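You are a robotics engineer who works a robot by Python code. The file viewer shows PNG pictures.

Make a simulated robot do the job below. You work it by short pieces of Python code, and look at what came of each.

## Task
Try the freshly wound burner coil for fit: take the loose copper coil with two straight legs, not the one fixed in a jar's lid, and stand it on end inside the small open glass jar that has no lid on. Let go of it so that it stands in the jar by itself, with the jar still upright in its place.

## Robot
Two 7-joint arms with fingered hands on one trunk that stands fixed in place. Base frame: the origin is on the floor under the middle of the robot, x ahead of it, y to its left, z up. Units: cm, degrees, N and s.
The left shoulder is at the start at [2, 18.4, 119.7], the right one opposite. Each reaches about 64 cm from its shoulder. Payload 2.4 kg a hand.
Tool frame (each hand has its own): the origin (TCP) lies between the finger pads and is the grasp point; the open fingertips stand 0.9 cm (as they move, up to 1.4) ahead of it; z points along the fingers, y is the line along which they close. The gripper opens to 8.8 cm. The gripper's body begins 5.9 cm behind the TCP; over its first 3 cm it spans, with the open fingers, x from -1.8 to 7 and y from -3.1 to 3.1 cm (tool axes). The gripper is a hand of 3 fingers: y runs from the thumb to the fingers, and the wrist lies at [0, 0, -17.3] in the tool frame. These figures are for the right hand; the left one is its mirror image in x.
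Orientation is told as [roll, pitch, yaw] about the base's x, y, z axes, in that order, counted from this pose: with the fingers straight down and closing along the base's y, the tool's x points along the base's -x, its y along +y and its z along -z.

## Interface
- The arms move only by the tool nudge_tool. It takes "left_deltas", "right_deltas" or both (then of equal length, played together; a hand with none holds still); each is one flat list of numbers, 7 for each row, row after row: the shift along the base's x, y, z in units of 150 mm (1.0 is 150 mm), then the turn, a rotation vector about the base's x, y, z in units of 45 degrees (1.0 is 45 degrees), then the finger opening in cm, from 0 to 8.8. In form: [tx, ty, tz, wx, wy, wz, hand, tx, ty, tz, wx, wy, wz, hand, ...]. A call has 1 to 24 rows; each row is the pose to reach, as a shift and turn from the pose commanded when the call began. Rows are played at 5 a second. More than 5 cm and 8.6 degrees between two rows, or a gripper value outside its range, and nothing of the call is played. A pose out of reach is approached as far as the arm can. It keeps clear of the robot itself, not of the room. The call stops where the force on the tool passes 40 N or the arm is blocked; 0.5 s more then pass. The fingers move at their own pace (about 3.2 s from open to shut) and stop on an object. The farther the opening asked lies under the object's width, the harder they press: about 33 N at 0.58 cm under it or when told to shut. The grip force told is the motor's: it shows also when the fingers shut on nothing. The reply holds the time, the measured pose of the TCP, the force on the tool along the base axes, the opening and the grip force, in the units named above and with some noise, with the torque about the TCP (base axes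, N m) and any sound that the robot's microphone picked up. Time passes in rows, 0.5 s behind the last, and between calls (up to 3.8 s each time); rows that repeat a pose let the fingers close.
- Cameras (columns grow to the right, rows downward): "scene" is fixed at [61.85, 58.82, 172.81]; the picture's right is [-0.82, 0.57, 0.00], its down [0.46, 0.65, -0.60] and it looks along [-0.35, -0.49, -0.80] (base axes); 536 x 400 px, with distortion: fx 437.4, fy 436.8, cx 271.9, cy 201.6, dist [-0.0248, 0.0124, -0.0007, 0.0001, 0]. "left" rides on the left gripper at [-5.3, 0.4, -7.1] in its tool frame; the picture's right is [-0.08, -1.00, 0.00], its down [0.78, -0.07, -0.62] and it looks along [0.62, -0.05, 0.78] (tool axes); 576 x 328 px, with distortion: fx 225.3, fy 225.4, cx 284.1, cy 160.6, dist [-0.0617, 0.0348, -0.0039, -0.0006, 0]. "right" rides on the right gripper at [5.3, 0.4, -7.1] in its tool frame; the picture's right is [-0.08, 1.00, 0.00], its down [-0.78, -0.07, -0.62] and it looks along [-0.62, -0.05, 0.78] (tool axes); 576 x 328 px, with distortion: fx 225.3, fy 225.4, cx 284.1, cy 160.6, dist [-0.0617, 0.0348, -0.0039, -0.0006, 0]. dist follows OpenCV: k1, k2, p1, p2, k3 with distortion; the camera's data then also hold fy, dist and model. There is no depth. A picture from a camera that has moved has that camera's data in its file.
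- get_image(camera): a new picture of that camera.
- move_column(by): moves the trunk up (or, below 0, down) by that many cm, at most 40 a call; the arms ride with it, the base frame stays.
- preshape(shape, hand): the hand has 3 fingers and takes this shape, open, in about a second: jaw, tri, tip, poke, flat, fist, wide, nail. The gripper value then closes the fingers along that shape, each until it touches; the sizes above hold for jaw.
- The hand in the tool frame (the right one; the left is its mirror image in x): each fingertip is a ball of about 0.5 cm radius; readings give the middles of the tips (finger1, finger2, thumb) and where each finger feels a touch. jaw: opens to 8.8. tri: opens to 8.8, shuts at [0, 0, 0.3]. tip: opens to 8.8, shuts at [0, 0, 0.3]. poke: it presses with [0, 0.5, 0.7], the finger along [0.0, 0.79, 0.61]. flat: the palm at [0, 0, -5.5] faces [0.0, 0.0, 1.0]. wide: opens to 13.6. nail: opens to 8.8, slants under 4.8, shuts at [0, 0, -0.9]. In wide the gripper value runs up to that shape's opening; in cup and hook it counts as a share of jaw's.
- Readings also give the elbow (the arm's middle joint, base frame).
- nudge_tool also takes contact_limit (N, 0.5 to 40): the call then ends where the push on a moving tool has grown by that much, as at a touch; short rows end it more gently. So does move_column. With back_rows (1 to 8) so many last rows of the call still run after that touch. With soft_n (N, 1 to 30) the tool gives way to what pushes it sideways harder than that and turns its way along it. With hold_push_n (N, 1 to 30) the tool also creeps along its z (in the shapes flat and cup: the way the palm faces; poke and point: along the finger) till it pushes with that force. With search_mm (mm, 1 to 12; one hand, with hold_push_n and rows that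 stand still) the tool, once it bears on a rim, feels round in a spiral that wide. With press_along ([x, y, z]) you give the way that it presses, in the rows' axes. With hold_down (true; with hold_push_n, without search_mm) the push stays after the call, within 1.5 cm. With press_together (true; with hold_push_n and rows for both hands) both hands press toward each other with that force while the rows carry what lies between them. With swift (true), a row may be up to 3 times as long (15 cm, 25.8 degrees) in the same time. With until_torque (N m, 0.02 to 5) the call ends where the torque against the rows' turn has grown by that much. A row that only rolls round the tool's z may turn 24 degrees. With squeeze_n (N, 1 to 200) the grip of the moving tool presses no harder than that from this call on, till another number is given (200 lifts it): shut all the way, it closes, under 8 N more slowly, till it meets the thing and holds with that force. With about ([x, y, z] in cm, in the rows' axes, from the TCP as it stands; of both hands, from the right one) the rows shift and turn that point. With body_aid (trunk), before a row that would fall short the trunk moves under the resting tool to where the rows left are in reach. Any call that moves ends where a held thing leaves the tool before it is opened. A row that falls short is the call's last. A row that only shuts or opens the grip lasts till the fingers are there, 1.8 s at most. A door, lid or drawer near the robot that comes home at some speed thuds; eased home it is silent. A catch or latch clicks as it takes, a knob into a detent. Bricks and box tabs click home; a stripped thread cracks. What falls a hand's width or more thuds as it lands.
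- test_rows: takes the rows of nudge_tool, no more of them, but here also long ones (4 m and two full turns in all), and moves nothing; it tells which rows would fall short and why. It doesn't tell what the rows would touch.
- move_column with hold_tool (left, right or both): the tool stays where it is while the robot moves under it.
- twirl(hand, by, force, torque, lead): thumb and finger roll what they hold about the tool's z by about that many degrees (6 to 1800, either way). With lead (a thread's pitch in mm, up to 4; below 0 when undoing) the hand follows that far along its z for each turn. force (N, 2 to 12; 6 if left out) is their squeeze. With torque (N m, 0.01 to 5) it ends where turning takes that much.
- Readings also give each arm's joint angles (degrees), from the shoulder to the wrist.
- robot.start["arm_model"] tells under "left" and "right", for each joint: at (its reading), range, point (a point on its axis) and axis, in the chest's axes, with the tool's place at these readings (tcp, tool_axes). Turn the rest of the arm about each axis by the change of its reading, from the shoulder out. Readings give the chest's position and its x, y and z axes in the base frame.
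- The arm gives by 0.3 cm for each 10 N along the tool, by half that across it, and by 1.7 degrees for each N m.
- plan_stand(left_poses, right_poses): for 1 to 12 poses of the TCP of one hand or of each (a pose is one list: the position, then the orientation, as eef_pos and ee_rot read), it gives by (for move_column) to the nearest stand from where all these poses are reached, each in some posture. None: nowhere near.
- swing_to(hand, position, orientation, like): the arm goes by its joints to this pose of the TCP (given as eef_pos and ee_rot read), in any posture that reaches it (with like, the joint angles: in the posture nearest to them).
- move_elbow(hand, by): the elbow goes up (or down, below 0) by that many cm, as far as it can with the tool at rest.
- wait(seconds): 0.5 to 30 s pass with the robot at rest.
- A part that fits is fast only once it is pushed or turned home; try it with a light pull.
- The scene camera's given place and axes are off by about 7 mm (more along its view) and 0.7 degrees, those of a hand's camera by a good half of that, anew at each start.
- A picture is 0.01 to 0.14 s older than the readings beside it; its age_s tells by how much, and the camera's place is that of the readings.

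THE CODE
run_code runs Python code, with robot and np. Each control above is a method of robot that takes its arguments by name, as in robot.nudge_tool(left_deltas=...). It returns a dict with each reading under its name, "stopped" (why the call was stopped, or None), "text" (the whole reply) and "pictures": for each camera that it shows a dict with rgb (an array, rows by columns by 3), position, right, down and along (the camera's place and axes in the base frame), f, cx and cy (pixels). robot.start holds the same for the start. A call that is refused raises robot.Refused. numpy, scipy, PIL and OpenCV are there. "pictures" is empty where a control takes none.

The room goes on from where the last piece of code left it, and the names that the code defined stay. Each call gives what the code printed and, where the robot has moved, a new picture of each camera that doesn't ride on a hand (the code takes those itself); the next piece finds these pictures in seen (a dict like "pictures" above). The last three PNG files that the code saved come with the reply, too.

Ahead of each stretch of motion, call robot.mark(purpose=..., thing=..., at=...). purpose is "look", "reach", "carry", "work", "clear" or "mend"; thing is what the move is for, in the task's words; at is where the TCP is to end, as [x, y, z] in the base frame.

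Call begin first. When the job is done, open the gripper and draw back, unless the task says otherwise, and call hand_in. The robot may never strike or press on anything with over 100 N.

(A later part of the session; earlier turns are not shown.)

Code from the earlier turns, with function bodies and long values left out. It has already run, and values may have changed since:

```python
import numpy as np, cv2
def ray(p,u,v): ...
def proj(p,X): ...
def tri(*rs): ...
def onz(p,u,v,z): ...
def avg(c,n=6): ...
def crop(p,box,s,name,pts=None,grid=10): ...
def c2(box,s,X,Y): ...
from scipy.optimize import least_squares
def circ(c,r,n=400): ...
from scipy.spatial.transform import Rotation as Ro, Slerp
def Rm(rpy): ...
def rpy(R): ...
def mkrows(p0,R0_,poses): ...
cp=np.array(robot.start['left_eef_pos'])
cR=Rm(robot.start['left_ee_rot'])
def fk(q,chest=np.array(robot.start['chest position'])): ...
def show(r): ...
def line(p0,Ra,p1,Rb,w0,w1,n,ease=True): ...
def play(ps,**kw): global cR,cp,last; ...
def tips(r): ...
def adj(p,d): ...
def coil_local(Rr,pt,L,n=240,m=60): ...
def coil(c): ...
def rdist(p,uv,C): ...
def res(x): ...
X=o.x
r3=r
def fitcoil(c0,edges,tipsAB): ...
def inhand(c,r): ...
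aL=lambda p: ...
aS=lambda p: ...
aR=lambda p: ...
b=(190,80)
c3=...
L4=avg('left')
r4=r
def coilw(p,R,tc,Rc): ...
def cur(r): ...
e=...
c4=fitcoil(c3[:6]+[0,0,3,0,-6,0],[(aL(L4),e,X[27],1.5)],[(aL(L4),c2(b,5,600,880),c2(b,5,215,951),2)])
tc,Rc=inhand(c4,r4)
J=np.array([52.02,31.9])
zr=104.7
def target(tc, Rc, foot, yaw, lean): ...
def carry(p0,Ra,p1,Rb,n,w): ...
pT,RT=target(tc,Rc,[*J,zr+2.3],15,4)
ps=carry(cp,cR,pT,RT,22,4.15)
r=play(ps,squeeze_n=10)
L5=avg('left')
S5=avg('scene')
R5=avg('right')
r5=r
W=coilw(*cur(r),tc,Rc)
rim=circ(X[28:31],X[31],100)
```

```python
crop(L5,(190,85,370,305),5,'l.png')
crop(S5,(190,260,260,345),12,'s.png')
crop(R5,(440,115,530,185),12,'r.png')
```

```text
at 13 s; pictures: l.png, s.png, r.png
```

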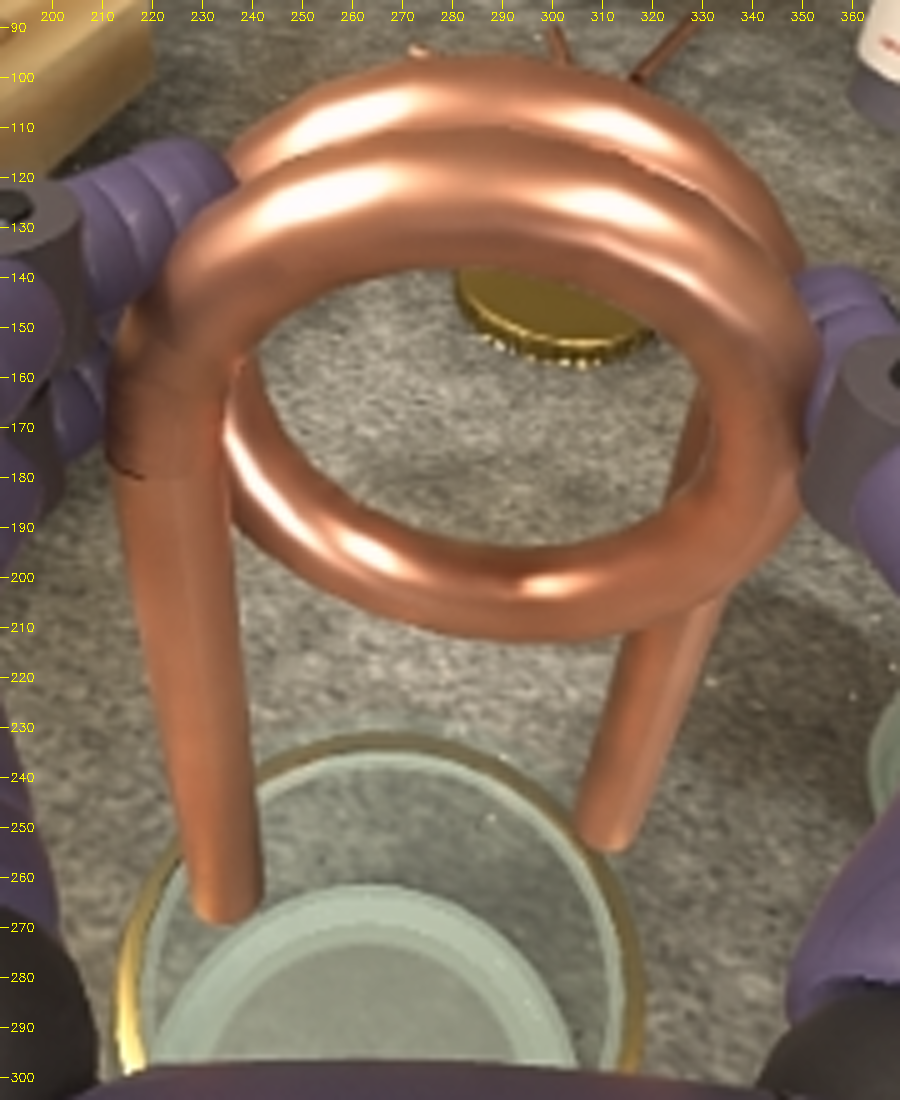

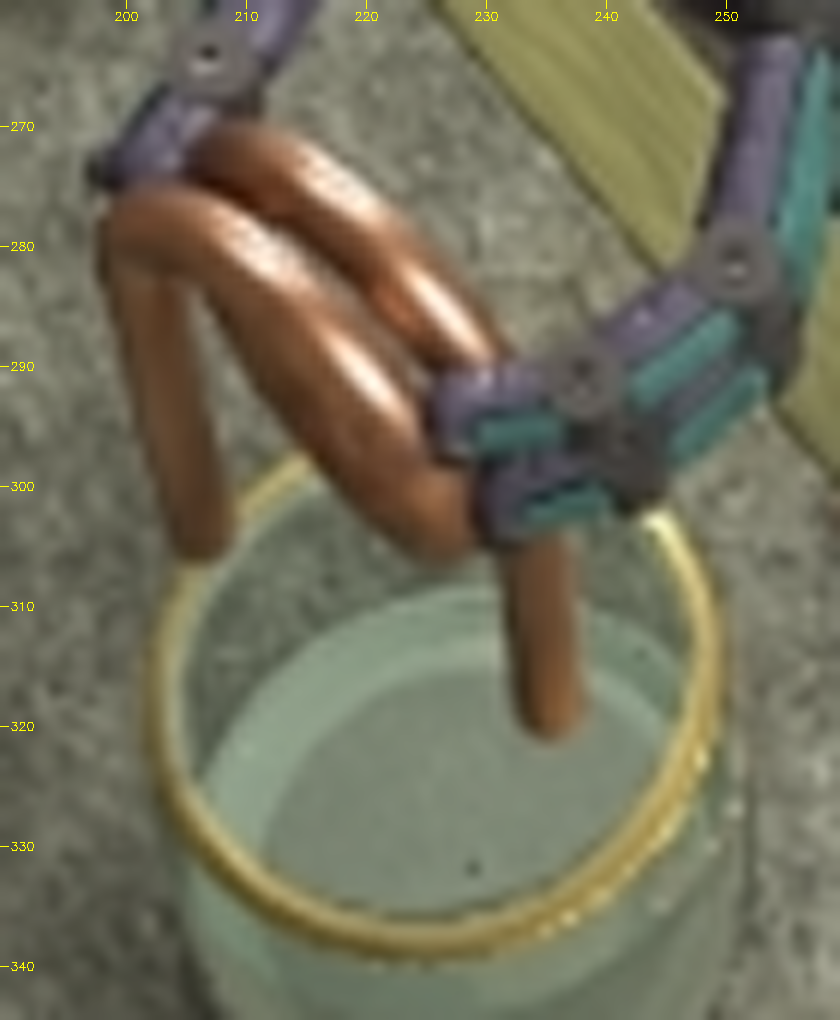

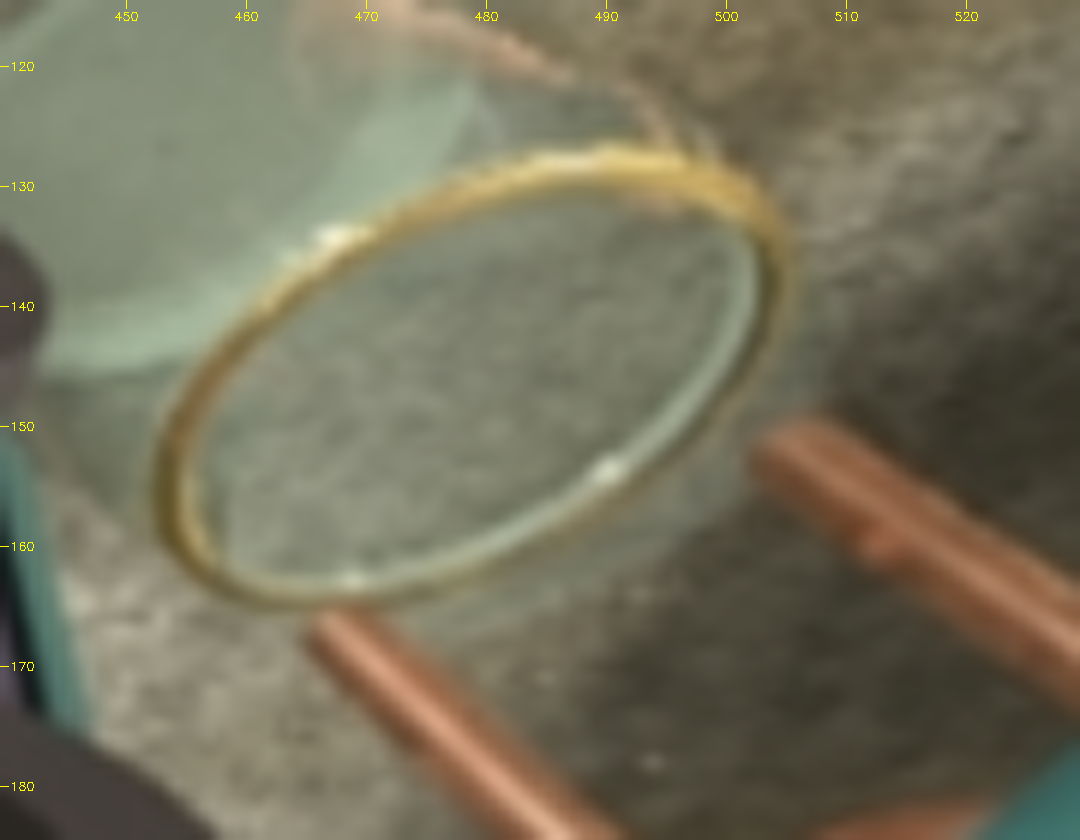

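```python
b=(190,85);bS=(190,260);bR=(440,115)
eL=[c2(b,5,*q) for q in [(490,55),(340,85),(650,98),(770,205),(106,440),(140,650),(190,890),(264,890),(243,650),(530,644),(380,617),(670,617),(610,700),(578,820),(642,815),(710,640),(460,266),(610,292),(520,547),(350,507),(262,390)]]
rimL5=[c2(b,5,*q) for q in [(380,741),(290,762),(480,763),(550,815),(610,895),(636,990),(630,1050),(165,875),(130,950),(125,1030)]]
inL5=[c2(b,5,*q) for q in [(380,766),(290,790),(480,789),(585,895),(611,990),(180,900),(156,1000)]]
flL5=[c2(b,5,*q) for q in [(365,884),(260,915),(480,920),(560,1010),(180,990)]]
fl2L5=[c2(b,5,*q) for q in [(360,922),(260,958),(460,955),(535,1050),(185,1050)]]
cS=[c2(bS,12,*q) for q in [(165,380),(270,258),(365,375),(330,190),(435,305),(540,620),(150,225)]]
cRr=[c2(bR,12,*q) for q in [(480,765),(1000,590)]]+[c2((400,80),5,*q) for q in [(530,620),(720,690),(760,660)]]
p5,Rh5=cur(r5)
tc0=np.array([.85,-.15,.15])
def res5(x):
    L=adj(aL(L5),x[6:12]);S=aS(S5);R=aR(R5)
    Rw=Rh5@Rc@Ro.from_rotvec(np.radians(x[3:6])).as_matrix()
    a,h,b_=[q@Rw.T+x[:3] for q in coil_local(*x[12:15])];C=np.vstack([a,h,b_])
    out=list(x[6:9]/.3)+list(x[9:12]/.4)+list((x[12:15]-X[24:27])/[.03,.08,.09])
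    rim=circ(X[28:31],X[31],120)
    for uv in eL:
        d,k=rdist(L,uv,C);out.append((d-X[27])*k/1.0)
    for uv in rimL5:
        d,k=rdist(L,uv,rim);out.append(d*k/.7)
    for p,q in [(S,cS),(R,cRr)]:
        for uv in q:
            d,k=rdist(p,uv,C);out.append(d*k/.8)
    def o(p,X_,uv,s=.5): out.extend((proj(p,X_)[0]-uv)/s)
    o(S,a[0],c2(bS,12,200,535));o(S,b_[-1],c2(bS,12,549,713))
    o(R,a[0],c2(bR,12,340,625),.7);o(R,b_[-1],c2(bR,12,790,447),.7)
    o(L,a[0],c2(b,5,606,828),1.5);o(L,b_[-1],c2(b,5,227,893),1.5)
    return np.array(out)
o=least_squares(res5,np.r_[p5+Rh5@tc0+[.4,0,0],0,0,0,np.zeros(6),X[24:27]],loss='soft_l1');Y=o.x
print(o.cost,Y,o.fun,sep='\n')
Rw=Rh5@Rc@Ro.from_rotvec(np.radians(Y[3:6])).as_matrix()
CL=np.vstack(coil_local(*Y[12:15]));W=CL@Rw.T+Y[:3]
print('tips',W[0],W[-1],(W[0]+W[-1])/2,'axis',Rw[:,0]);La=adj(aL(L5),Y[6:12]);print('cam shift',La['position']-aL(L5)['position'])
print('inner r',[np.linalg.norm(onz(La,*q,104.2)[:2]-J).round(2) for q in inL5])
for z in [97.1,97.5,98,98.5]: print(z,[np.linalg.norm(onz(La,*q,z)[:2]-J).round(2) for q in flL5+fl2L5])
crop(L5,(190,85,370,305),5,'l.png',pts=proj(La,np.vstack([W,rim])))
```

```text
18.275145604817126
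[ 52.5   31.97 115.53   0.32  -4.19   0.25   0.18   0.31  -0.02   0.11   0.11  -0.14   2.54   1.14   8.48]
[ 0.61  1.04 -0.06  0.28  0.28 -0.34  0.82 -1.3   0.22  0.32 -0.53 -0.72 -1.68 -0.23  0.6  -0.02  0.06  0.17 -0.28 -0.47 -7.15 -0.73 -1.29 -0.22
 -0.27 -0.17 -0.95  0.77 -1.05  0.08  1.04  0.28  0.45  0.96  0.26  0.59  0.04  0.45  0.95  0.7   0.44  1.56  0.07  1.21  0.11  0.23  0.27  0.09
  0.57  0.78  0.36  0.03  0.66 -0.69  0.35 -0.88 -0.81  0.58 -1.67  0.28 -0.24 -0.84  0.09 -0.45]
tips [ 53.9   29.38 107.14] [ 51.35  34.09 106.98] [ 52.63  31.74 107.06] axis [-0.01  0.03  1.  ]
cam shift [-0.16 -0.26 -0.2 ]
inner r [np.float64(3.55), np.float64(3.47), np.float64(3.54), np.float64(3.51), np.float64(3.52), np.float64(3.42), np.float64(3.4)]
97.1 [np.float64(4.68), np.float64(4.58), np.float64(4.63), np.float64(4.59), np.float64(4.49), np.float64(3.82), np.float64(3.76), np.float64(3.72), np.float64(3.73), np.float64(3.77)]
97.5 [np.float64(4.49), np.float64(4.42), np.float64(4.45), np.float64(4.45), np.float64(4.38), np.float64(3.65), np.float64(3.63), np.float64(3.56), np.float64(3.62), np.float64(3.69)]
98 [np.float64(4.27), np.float64(4.23), np.float64(4.24), np.float64(4.29), np.float64(4.24), np.float64(3.44), np.float64(3.46), np.float64(3.36), np.float64(3.49), np.float64(3.6)]
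98.5 [np.float64(4.04), np.float64(4.03), np.float64(4.02), np.float64(4.13), np.float64(4.11), np.float64(3.23), np.float64(3.29), np.float64(3.17), np.float64(3.36), np.float64(3.51)]
at 13 s; pictures: l.png
```

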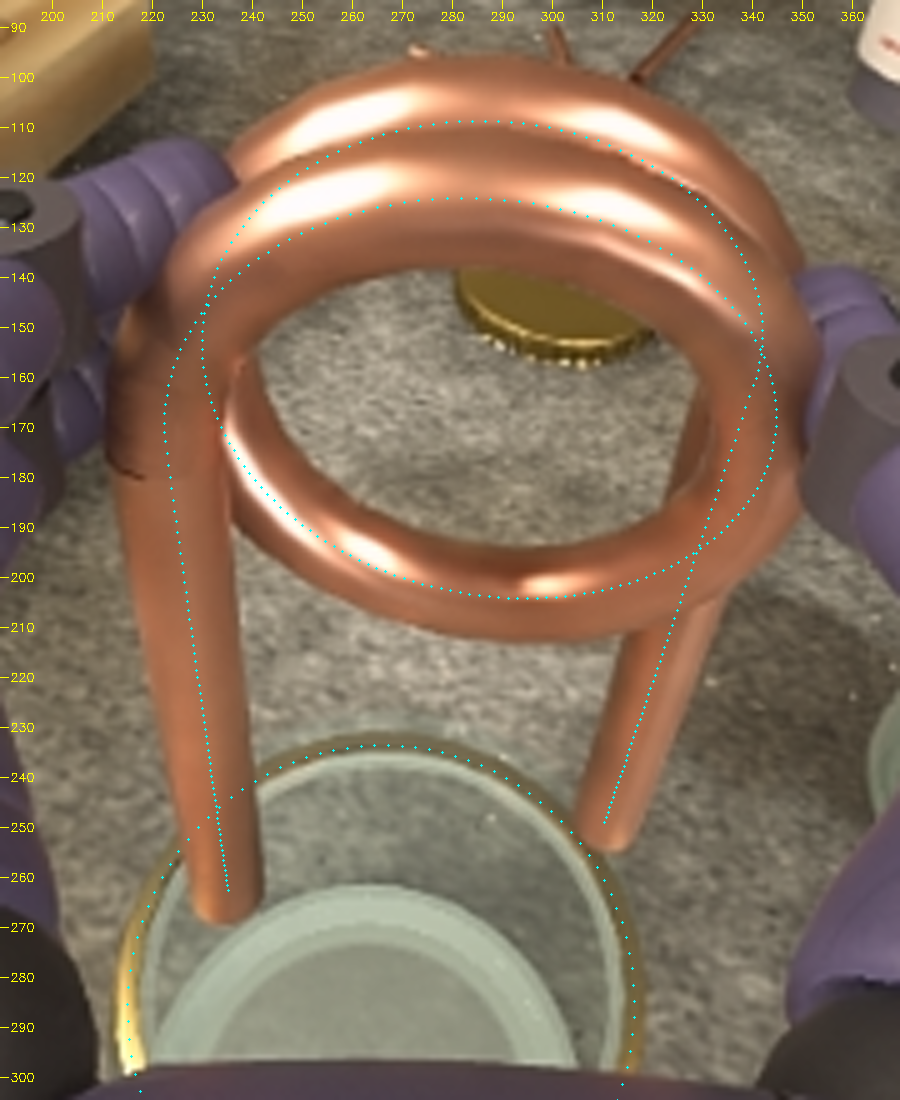

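```python
foot=(W[0]+W[-1])/2
ln=W[-1]-W[0];ln[2]=0;ln/=np.linalg.norm(ln);nn=np.cross(ln,[0,0,1])
lean=np.radians(2.5);want=np.cos(lean)*np.array([0,0,1.])+np.sin(lean)*nn
v=np.cross(Rw[:,0],want);dR=Ro.from_rotvec(v).as_matrix()
# coil relative to commanded pose
tcm=cR.T@(Y[:3]-cp);Rcm=cR.T@Rw
p1=np.array([*J,105.3])+dR@(cp-foot);R1_=dR@cR
print(p1,nn)
r=play(line(cp,cR,p1,R1_,4.15,4.15,4))
L6=avg('left');S6=avg('scene');R6=avg('right');r6=r
W6=CL@(cR@Rcm).T+cp+cR@tcm
crop(L6,(190,85,370,305),5,'l.png',pts=proj(adj(aL(L6),Y[6:12]),np.vstack([W6,rim])))
crop(S6,(190,260,260,345),12,'s.png',pts=proj(aS(S6),np.vstack([W6,rim])))
crop(R6,(440,115,530,185),12,'r.png',pts=proj(aR(R6),np.vstack([W6,rim])))
```

```text
[ 52.12  32.38 114.87] [ 0.88  0.48 -0.  ]
stopped None t 13.9
  left_eef_pos [52.13, 32.4, 114.87]
  left_ee_rot [-5.5, -84.8, 20.5]
  left_contact_force [0.0, -0.1, -1.6]
  left_wrist_torque [0.02, -0.02, 0.02]
  left_width 4.49
  left_grip_force 9.6
  left_fingertips [[-0.78, 2.33, 0.38], [0.87, 2.91, 0.35], [-0.01, -3.11, 0.32]]
  left_joint angles [131.9, 30.1, 7.5, 95.6, -0.9, 49.9, 65.5]
  left_elbow [19.25, 30.14, 131.62]
  chest position [0.04, -0.11, 119.68]
  left_touch [[-0.57, 2.13, 0.2], [0.93, 2.71, 0.17], [0.06, -2.8, 0.01]]
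  left joints allow a turn about the tool's z of [320.0, -200.0]
at 14 s; pictures: scene, l.png, s.png, r.png
```

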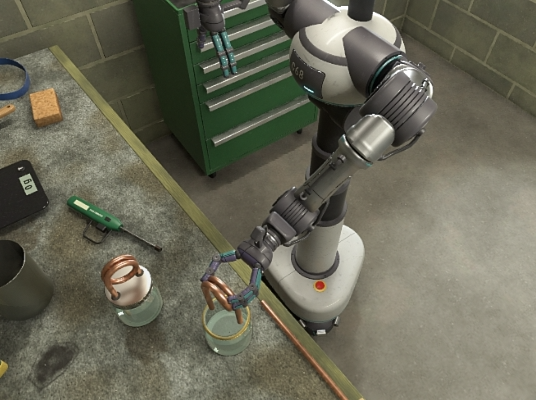

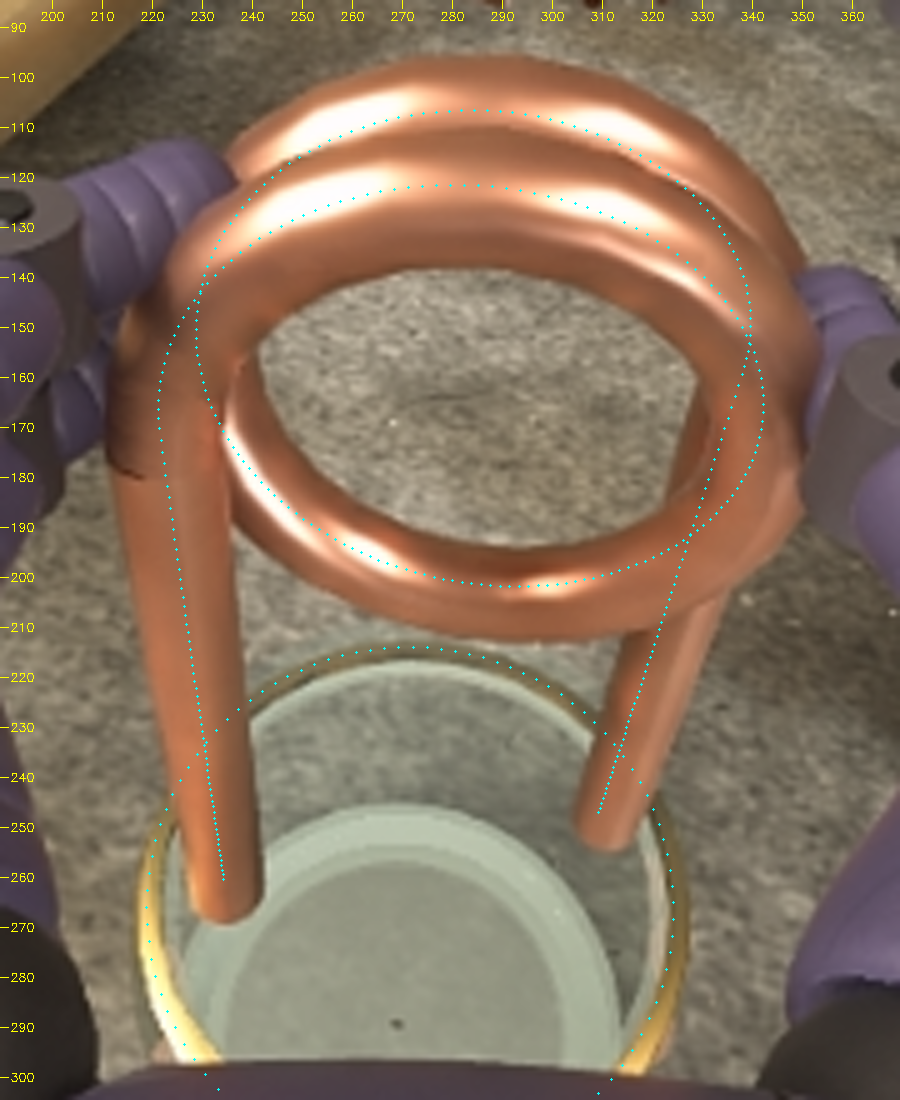

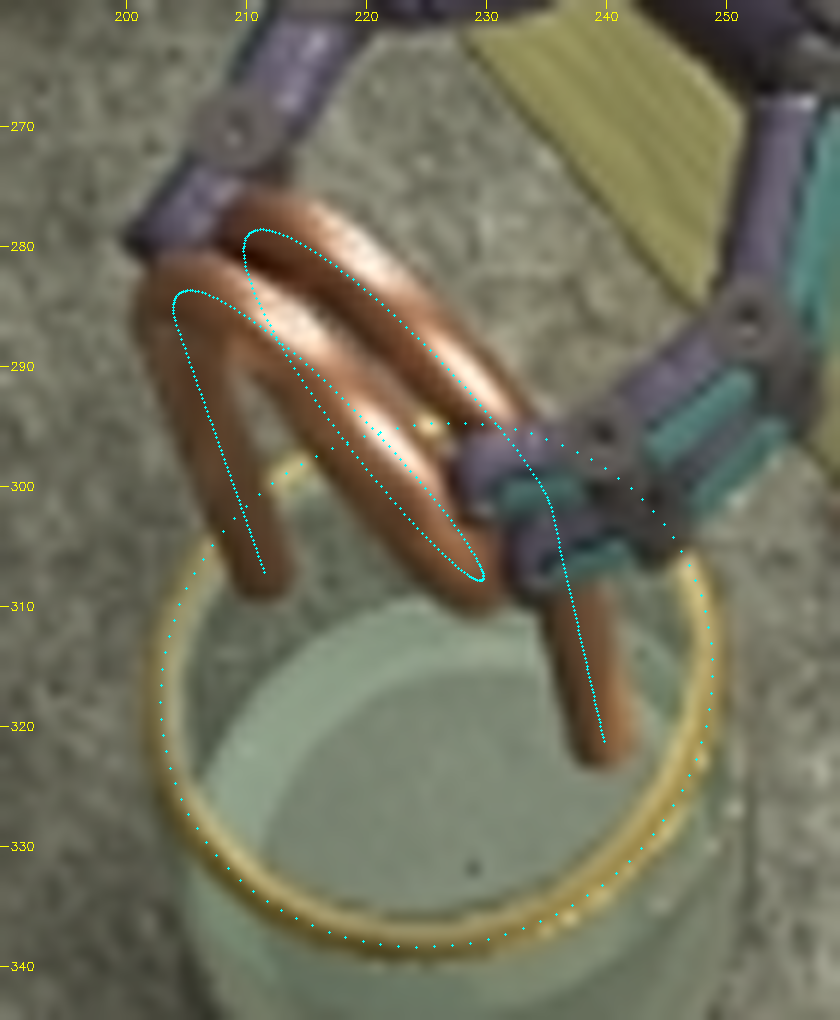

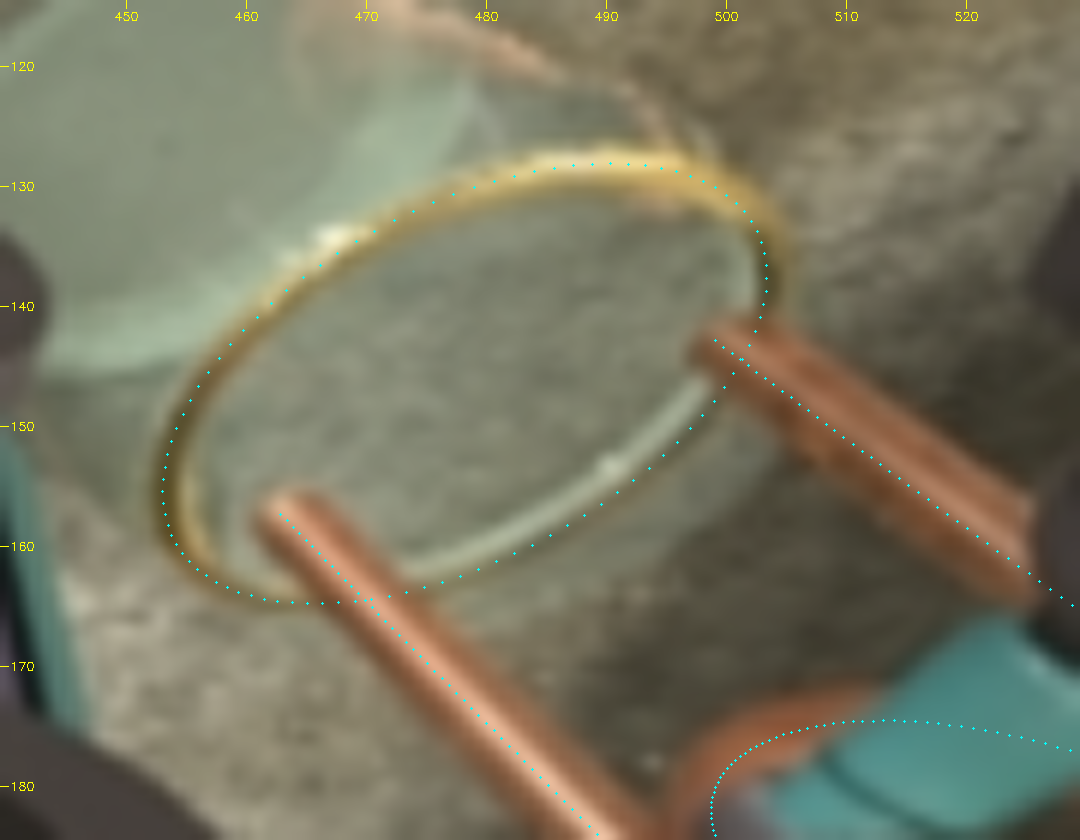

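```python
dz=list(np.arange(1,14)*0.5)+[6.8]+list(6.8+np.arange(1,11)*0.14)
pre=cp.copy();Rpre=cR.copy()
r=play([(pre-[0,0,d],cR,4.15) for d in dz],contact_limit=2.5)
print('went',pre-np.array(r['left_eef_pos']))
L7=avg('left');S7=avg('scene');R7=avg('right');r7=r
W7=CL@(cR@Rcm).T+cp+cR@tcm;print(W7[0],W7[-1])
crop(L7,(130,60,430,310),4,'l.png',grid=20,pts=proj(adj(aL(L7),Y[6:12]),np.vstack([W7,rim])))
crop(S7,(190,270,270,360),11,'s.png',pts=proj(aS(S7),np.vstack([W7,rim])))
crop(R7,(425,95,535,190),10,'r.png',pts=proj(aR(R7),np.vstack([W7,rim])))
```

```text
stopped stopped in row 24 (left hand): the force on the tool changed by as much as was asked; the commanded pose now lies on the row's line, as far along as the tool got t 19.1
  left_eef_pos [52.05, 32.31, 107.11]
  left_ee_rot [-5.9, -84.8, 21.1]
  left_contact_force [-0.2, 0.8, 0.7]
  left_wrist_torque [-0.02, 0.01, -0.01]
  left_width 4.36
  left_grip_force 10.2
  left_fingertips [[-0.83, 2.2, 0.37], [0.78, 2.82, 0.31], [-0.04, -3.12, 0.26]]
  left_joint angles [115.2, 30.5, 11.3, 89.4, -6.8, 58.2, 70.4]
  left_elbow [22.05, 30.16, 126.25]
  chest position [0.02, -0.12, 119.68]
  left_touch [[-0.57, 2.02, 0.27], [0.84, 2.7, 0.15], [0.15, -2.94, -0.1]]
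  left joints allow a turn about the tool's z of [320.0, -190.0]
  stopped in row 24 (left hand) the force on the tool changed by as much as was asked; the commanded pose now lies on the row's line, as far along as the tool got
went [0.07 0.07 7.76]
[53.26 29.45 97.55] [50.69 34.16 97.53]
at 19 s; pictures: scene, l.png, s.png, r.png
```

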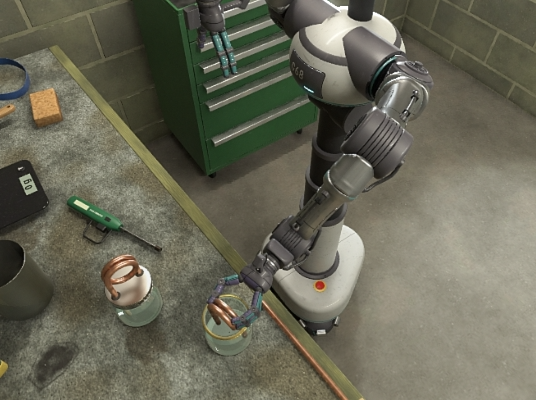

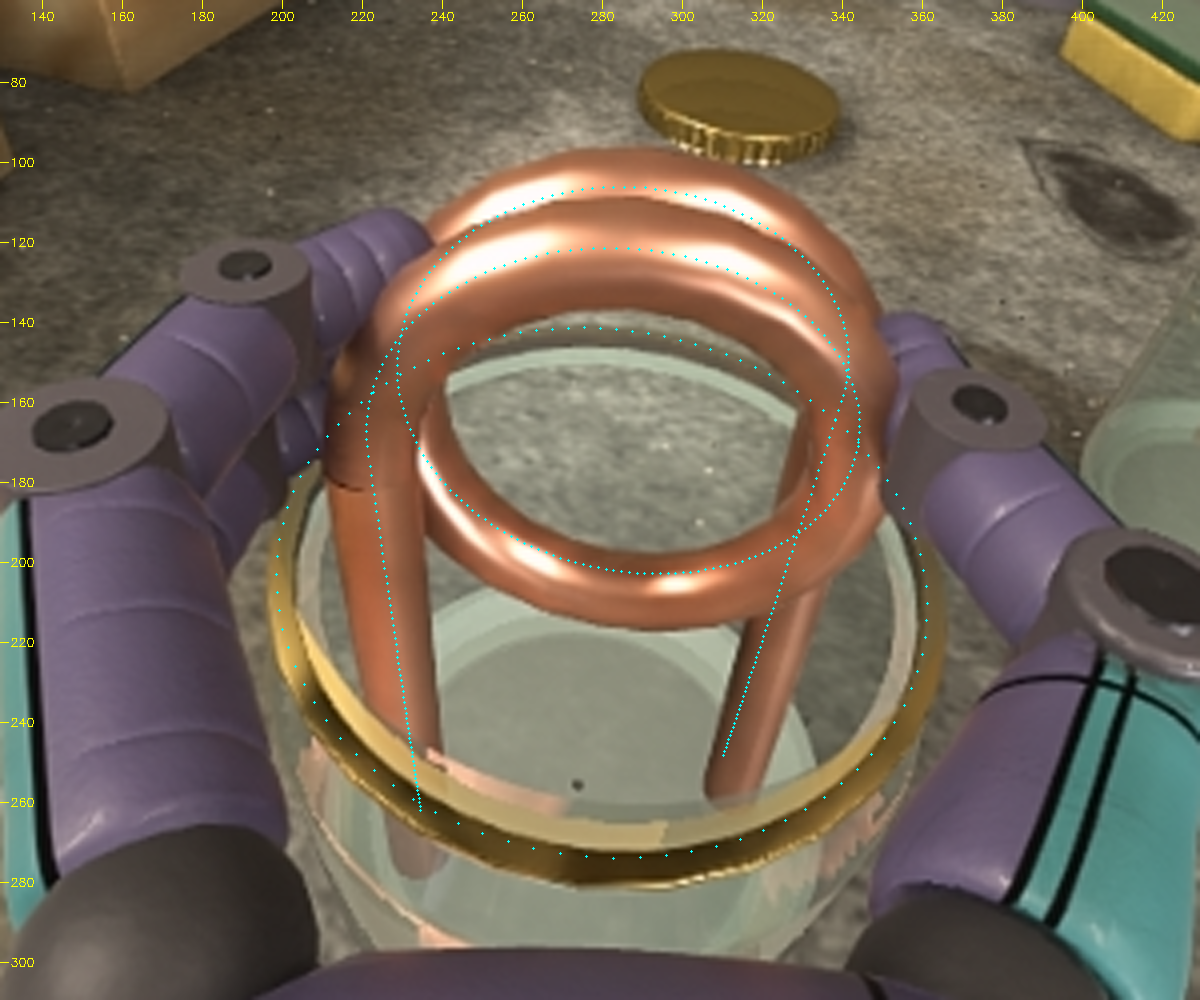

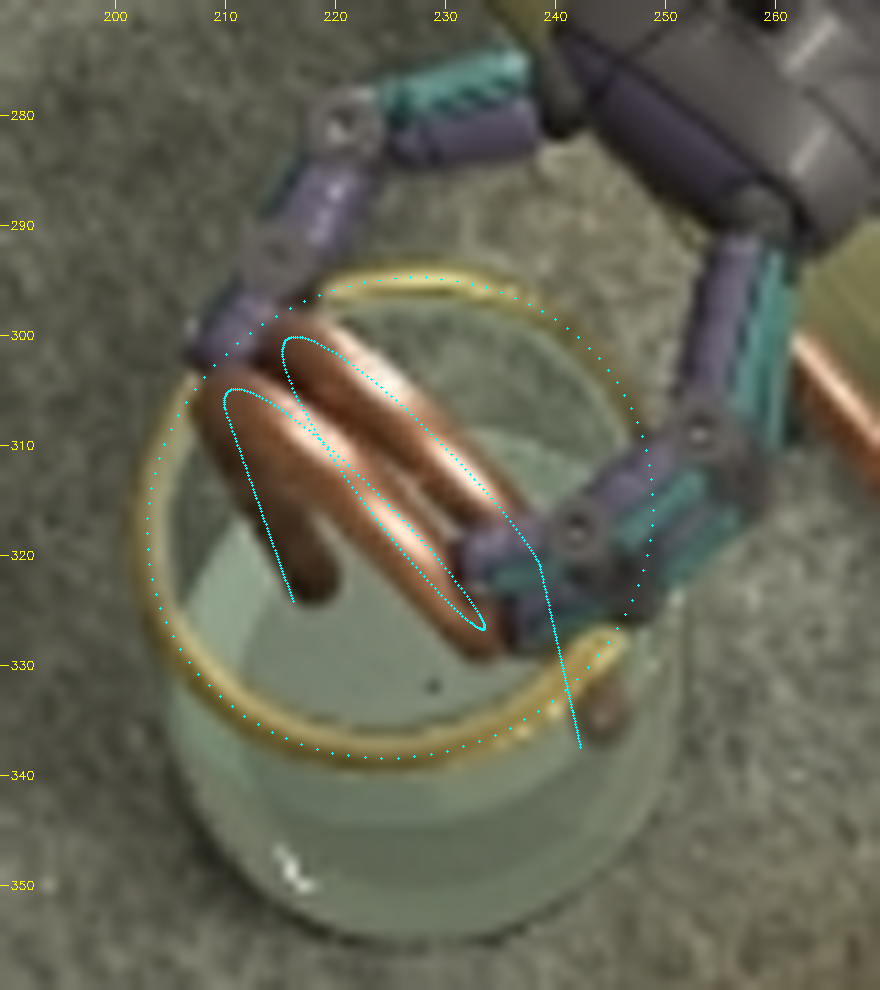

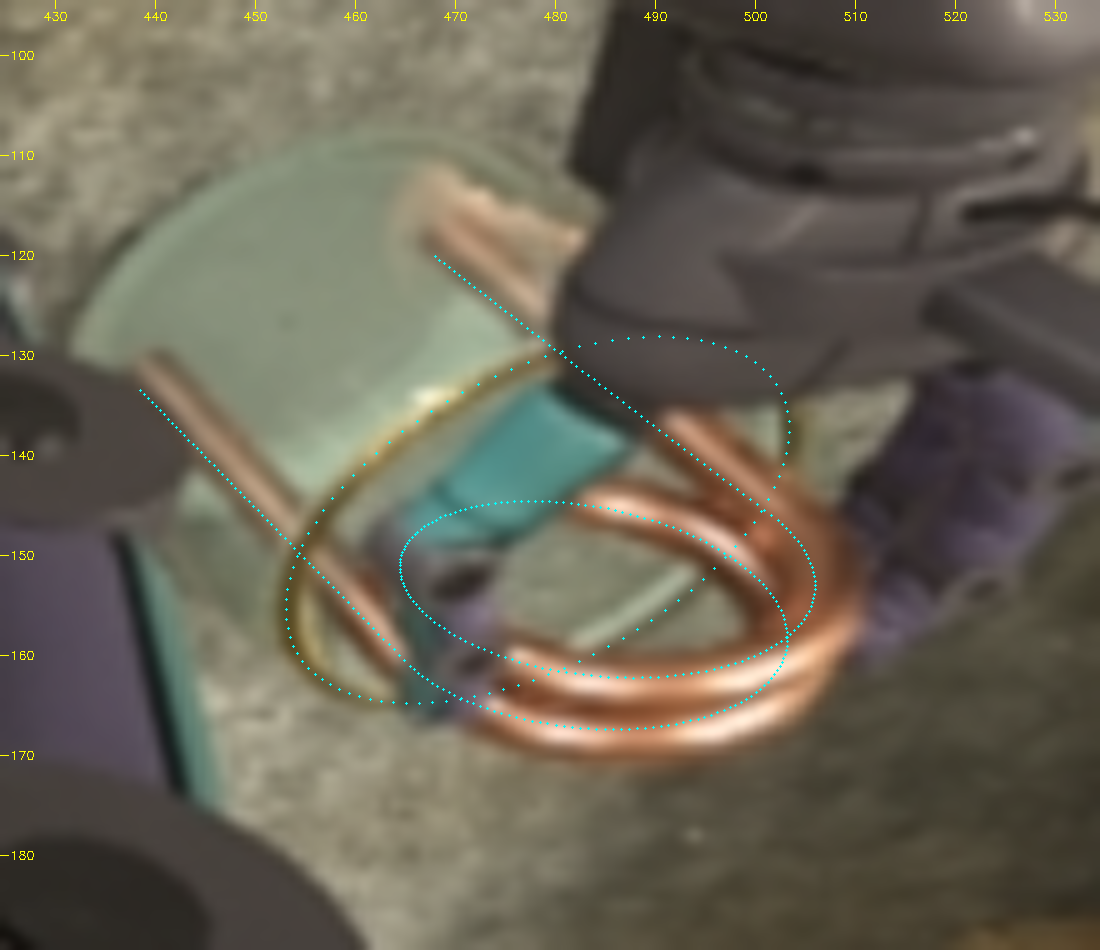

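```python
for n,s_,r_,l_ in [('A',(316,580),(148,365),(732,785)),('B',(605,718),(440,228),(418,850))]:
    print(n,tri(ray(aS(S7),*c2((190,270),11,*s_)),ray(aR(R7),*c2((425,95),10,*r_))))
print('dot',tri(ray(aS(S7),*c2((190,270),11,433,686)),ray(aR(R7),*c2((425,95),10,291,322))))
print(tips(r7))
```

```text
A (array([52.72, 29.39, 97.55]), [np.float64(0.04743534651575973), np.float64(0.047435346515764906)])
B (array([50.11, 34.  , 97.54]), [np.float64(0.012130199173062064), np.float64(0.012130199173064128)])
dot (array([52.05, 31.97, 97.45]), [np.float64(0.06318746913443543), np.float64(0.06318746913443278)])
[[ 51.9   34.56 107.88]
 [ 51.54  35.09 106.28]
 [ 53.12  29.37 107.16]]
at 19 s; pictures: none, as the robot has not moved
```

```python
p0=cp.copy()
r=play([(p0+nn*.25+[0,0,.12],cR,4.15),(p0+nn*.6+[0,0,.12],cR,4.15),(p0+nn*.8,cR,4.15)])
robot.mark(purpose='clear',thing='loose copper coil',at=[float(v) for v in cp])
r=play([(cp,cR,w) for w in [4.9,5.7,6.6,7.4,8.2]])
L8=avg('left');S8=avg('scene');R8=avg('right');r8=r
crop(L8,(130,60,430,310),4,'l.png',grid=20)
crop(S8,(185,270,275,360),10,'s.png',pts=proj(aS(S8),rim))
crop(R8,(425,95,535,190),10,'r.png',pts=proj(aR(R8),rim))
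```

```text
stopped None t 20.0
  left_eef_pos [52.62, 32.66, 107.05]
  left_ee_rot [-5.7, -85.0, 20.9]
  left_contact_force [-1.2, -0.8, 1.4]
  left_wrist_torque [-0.01, 0.02, -0.01]
  left_width 4.36
  left_grip_force 9.9
  left_fingertips [[-0.83, 2.2, 0.37], [0.76, 2.77, 0.21], [-0.04, -3.12, 0.26]]
  left_joint angles [114.3, 30.3, 11.6, 86.8, -6.9, 56.4, 70.8]
  left_elbow [22.21, 30.0, 125.99]
  chest position [0.01, -0.13, 119.68]
  left_touch [[-0.69, 2.06, 0.14], [0.98, 2.57, 0.08], [0.14, -2.87, -0.15]]
  left joints allow a turn about the tool's z of [320.0, -190.0]
stopped None t 23.1
  left_eef_pos [52.64, 32.69, 107.07]
  left_ee_rot [-5.4, -84.9, 20.6]
  left_contact_force [0.0, 0.6, 0.0]
  left_wrist_torque [0.02, 0.0, -0.02]
  left_width 8.05
  left_grip_force 0.1
  left_fingertips [[-0.84, 4.61, 0.46], [0.82, 4.56, 0.28], [-0.05, -4.71, 0.16]]
  left_joint angles [114.1, 30.2, 11.7, 86.5, -7.0, 56.3, 70.9]
  left_elbow [21.97, 29.81, 125.94]
  chest position [0.03, -0.12, 119.68]
  left_mean force [-0.1, -0.08, 0.33]
  right_mean force [0.11, -0.14, -0.09]
  left joints allow a turn about the tool's z of [320.0, -190.0]
at 23 s; pictures: scene, l.png, s.png, r.png
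```

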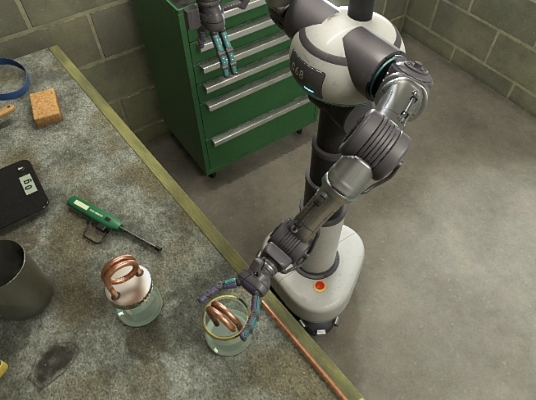

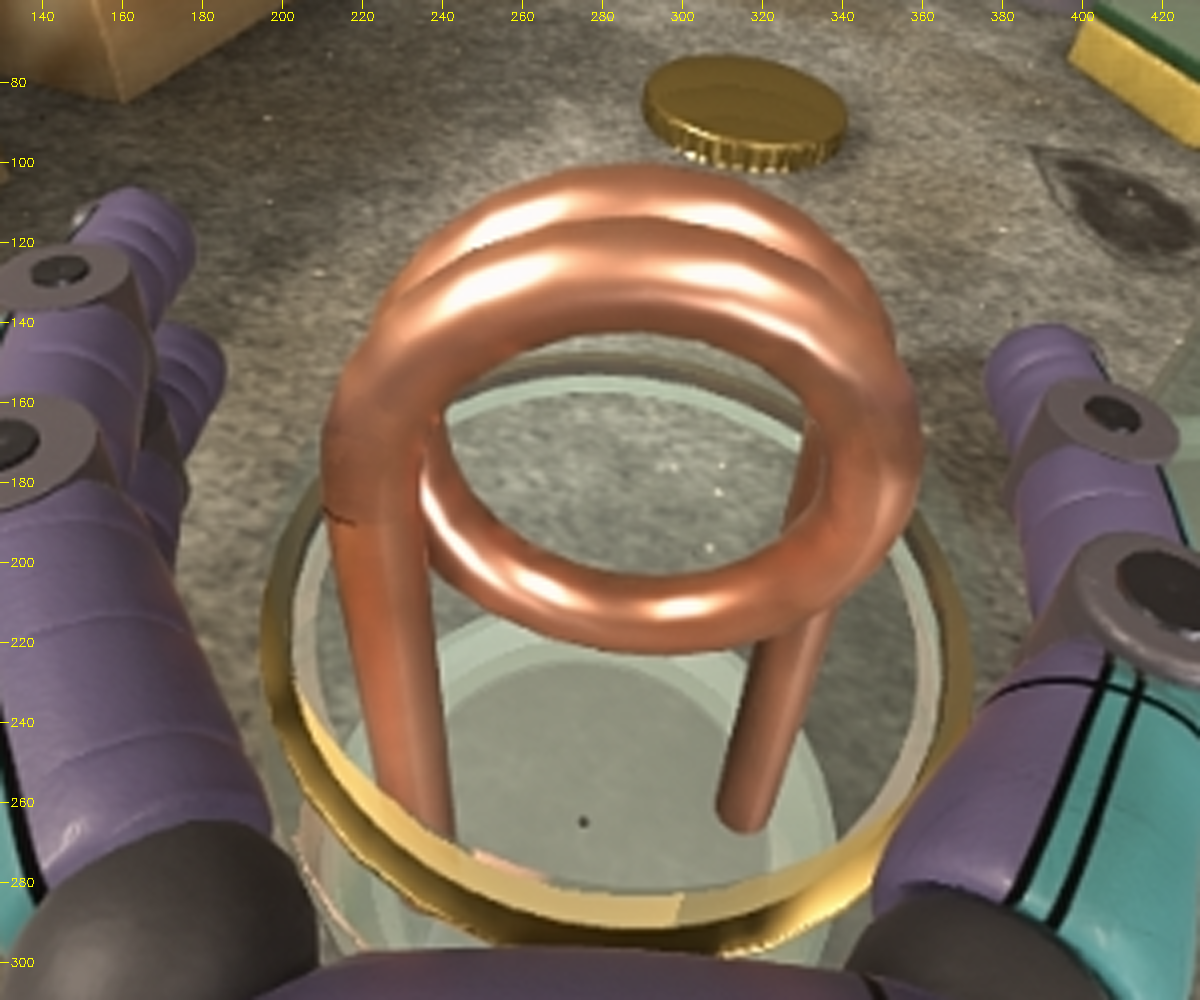

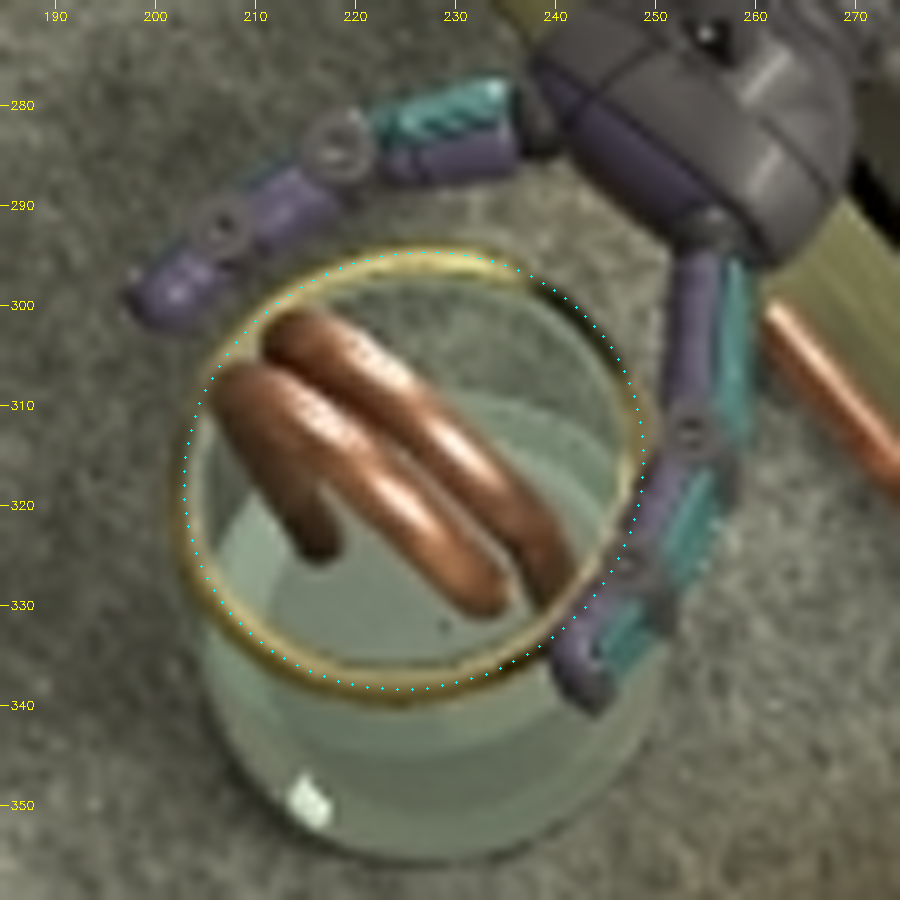

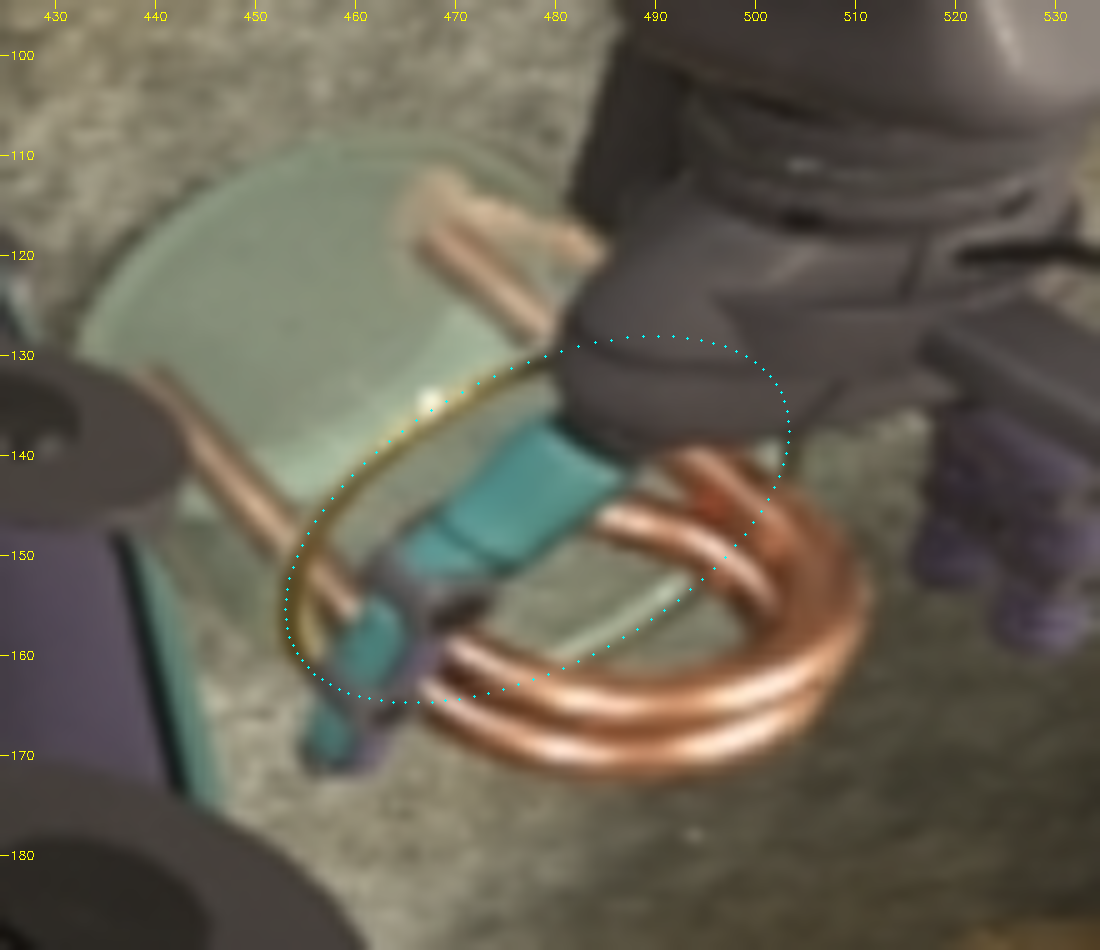

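```python
back=cR[:,2].copy();back[2]=0;back/=np.linalg.norm(back)
pe=cp-10*back+[0,0,11]
robot.mark(purpose='clear',thing='loose copper coil',at=[float(v) for v in pe])
r=play(line(cp,cR,pe,cR,8.8,8.8,8))
L9=avg('left');S9=avg('scene');R9=avg('right')
crop(L9,(0,0,576,328),2,'l.png',grid=50)
crop(S9,(185,270,275,360),10,'s.png',pts=proj(aS(S9),rim))
crop(R9,(425,95,535,190),10,'r.png',pts=proj(aR(R9),rim))
```

```text
stopped None t 25.2
  left_eef_pos [43.07, 30.04, 118.1]
  left_ee_rot [-5.2, -84.9, 20.2]
  left_contact_force [-0.1, -0.8, 1.6]
  left_wrist_torque [0.02, 0.0, 0.01]
  left_width 8.67
  left_grip_force 0.0
  left_fingertips [[-0.82, 4.96, 0.35], [0.79, 4.96, 0.32], [-0.05, -5.04, 0.23]]
  left_joint angles [153.8, 34.4, 0.4, 126.5, 1.6, 62.0, 59.1]
  left_elbow [13.26, 31.86, 136.42]
  chest position [0.03, -0.12, 119.68]
  left joints allow a turn about the tool's z of [300.0, -160.0]
at 25 s; pictures: scene, l.png, s.png, r.png
```

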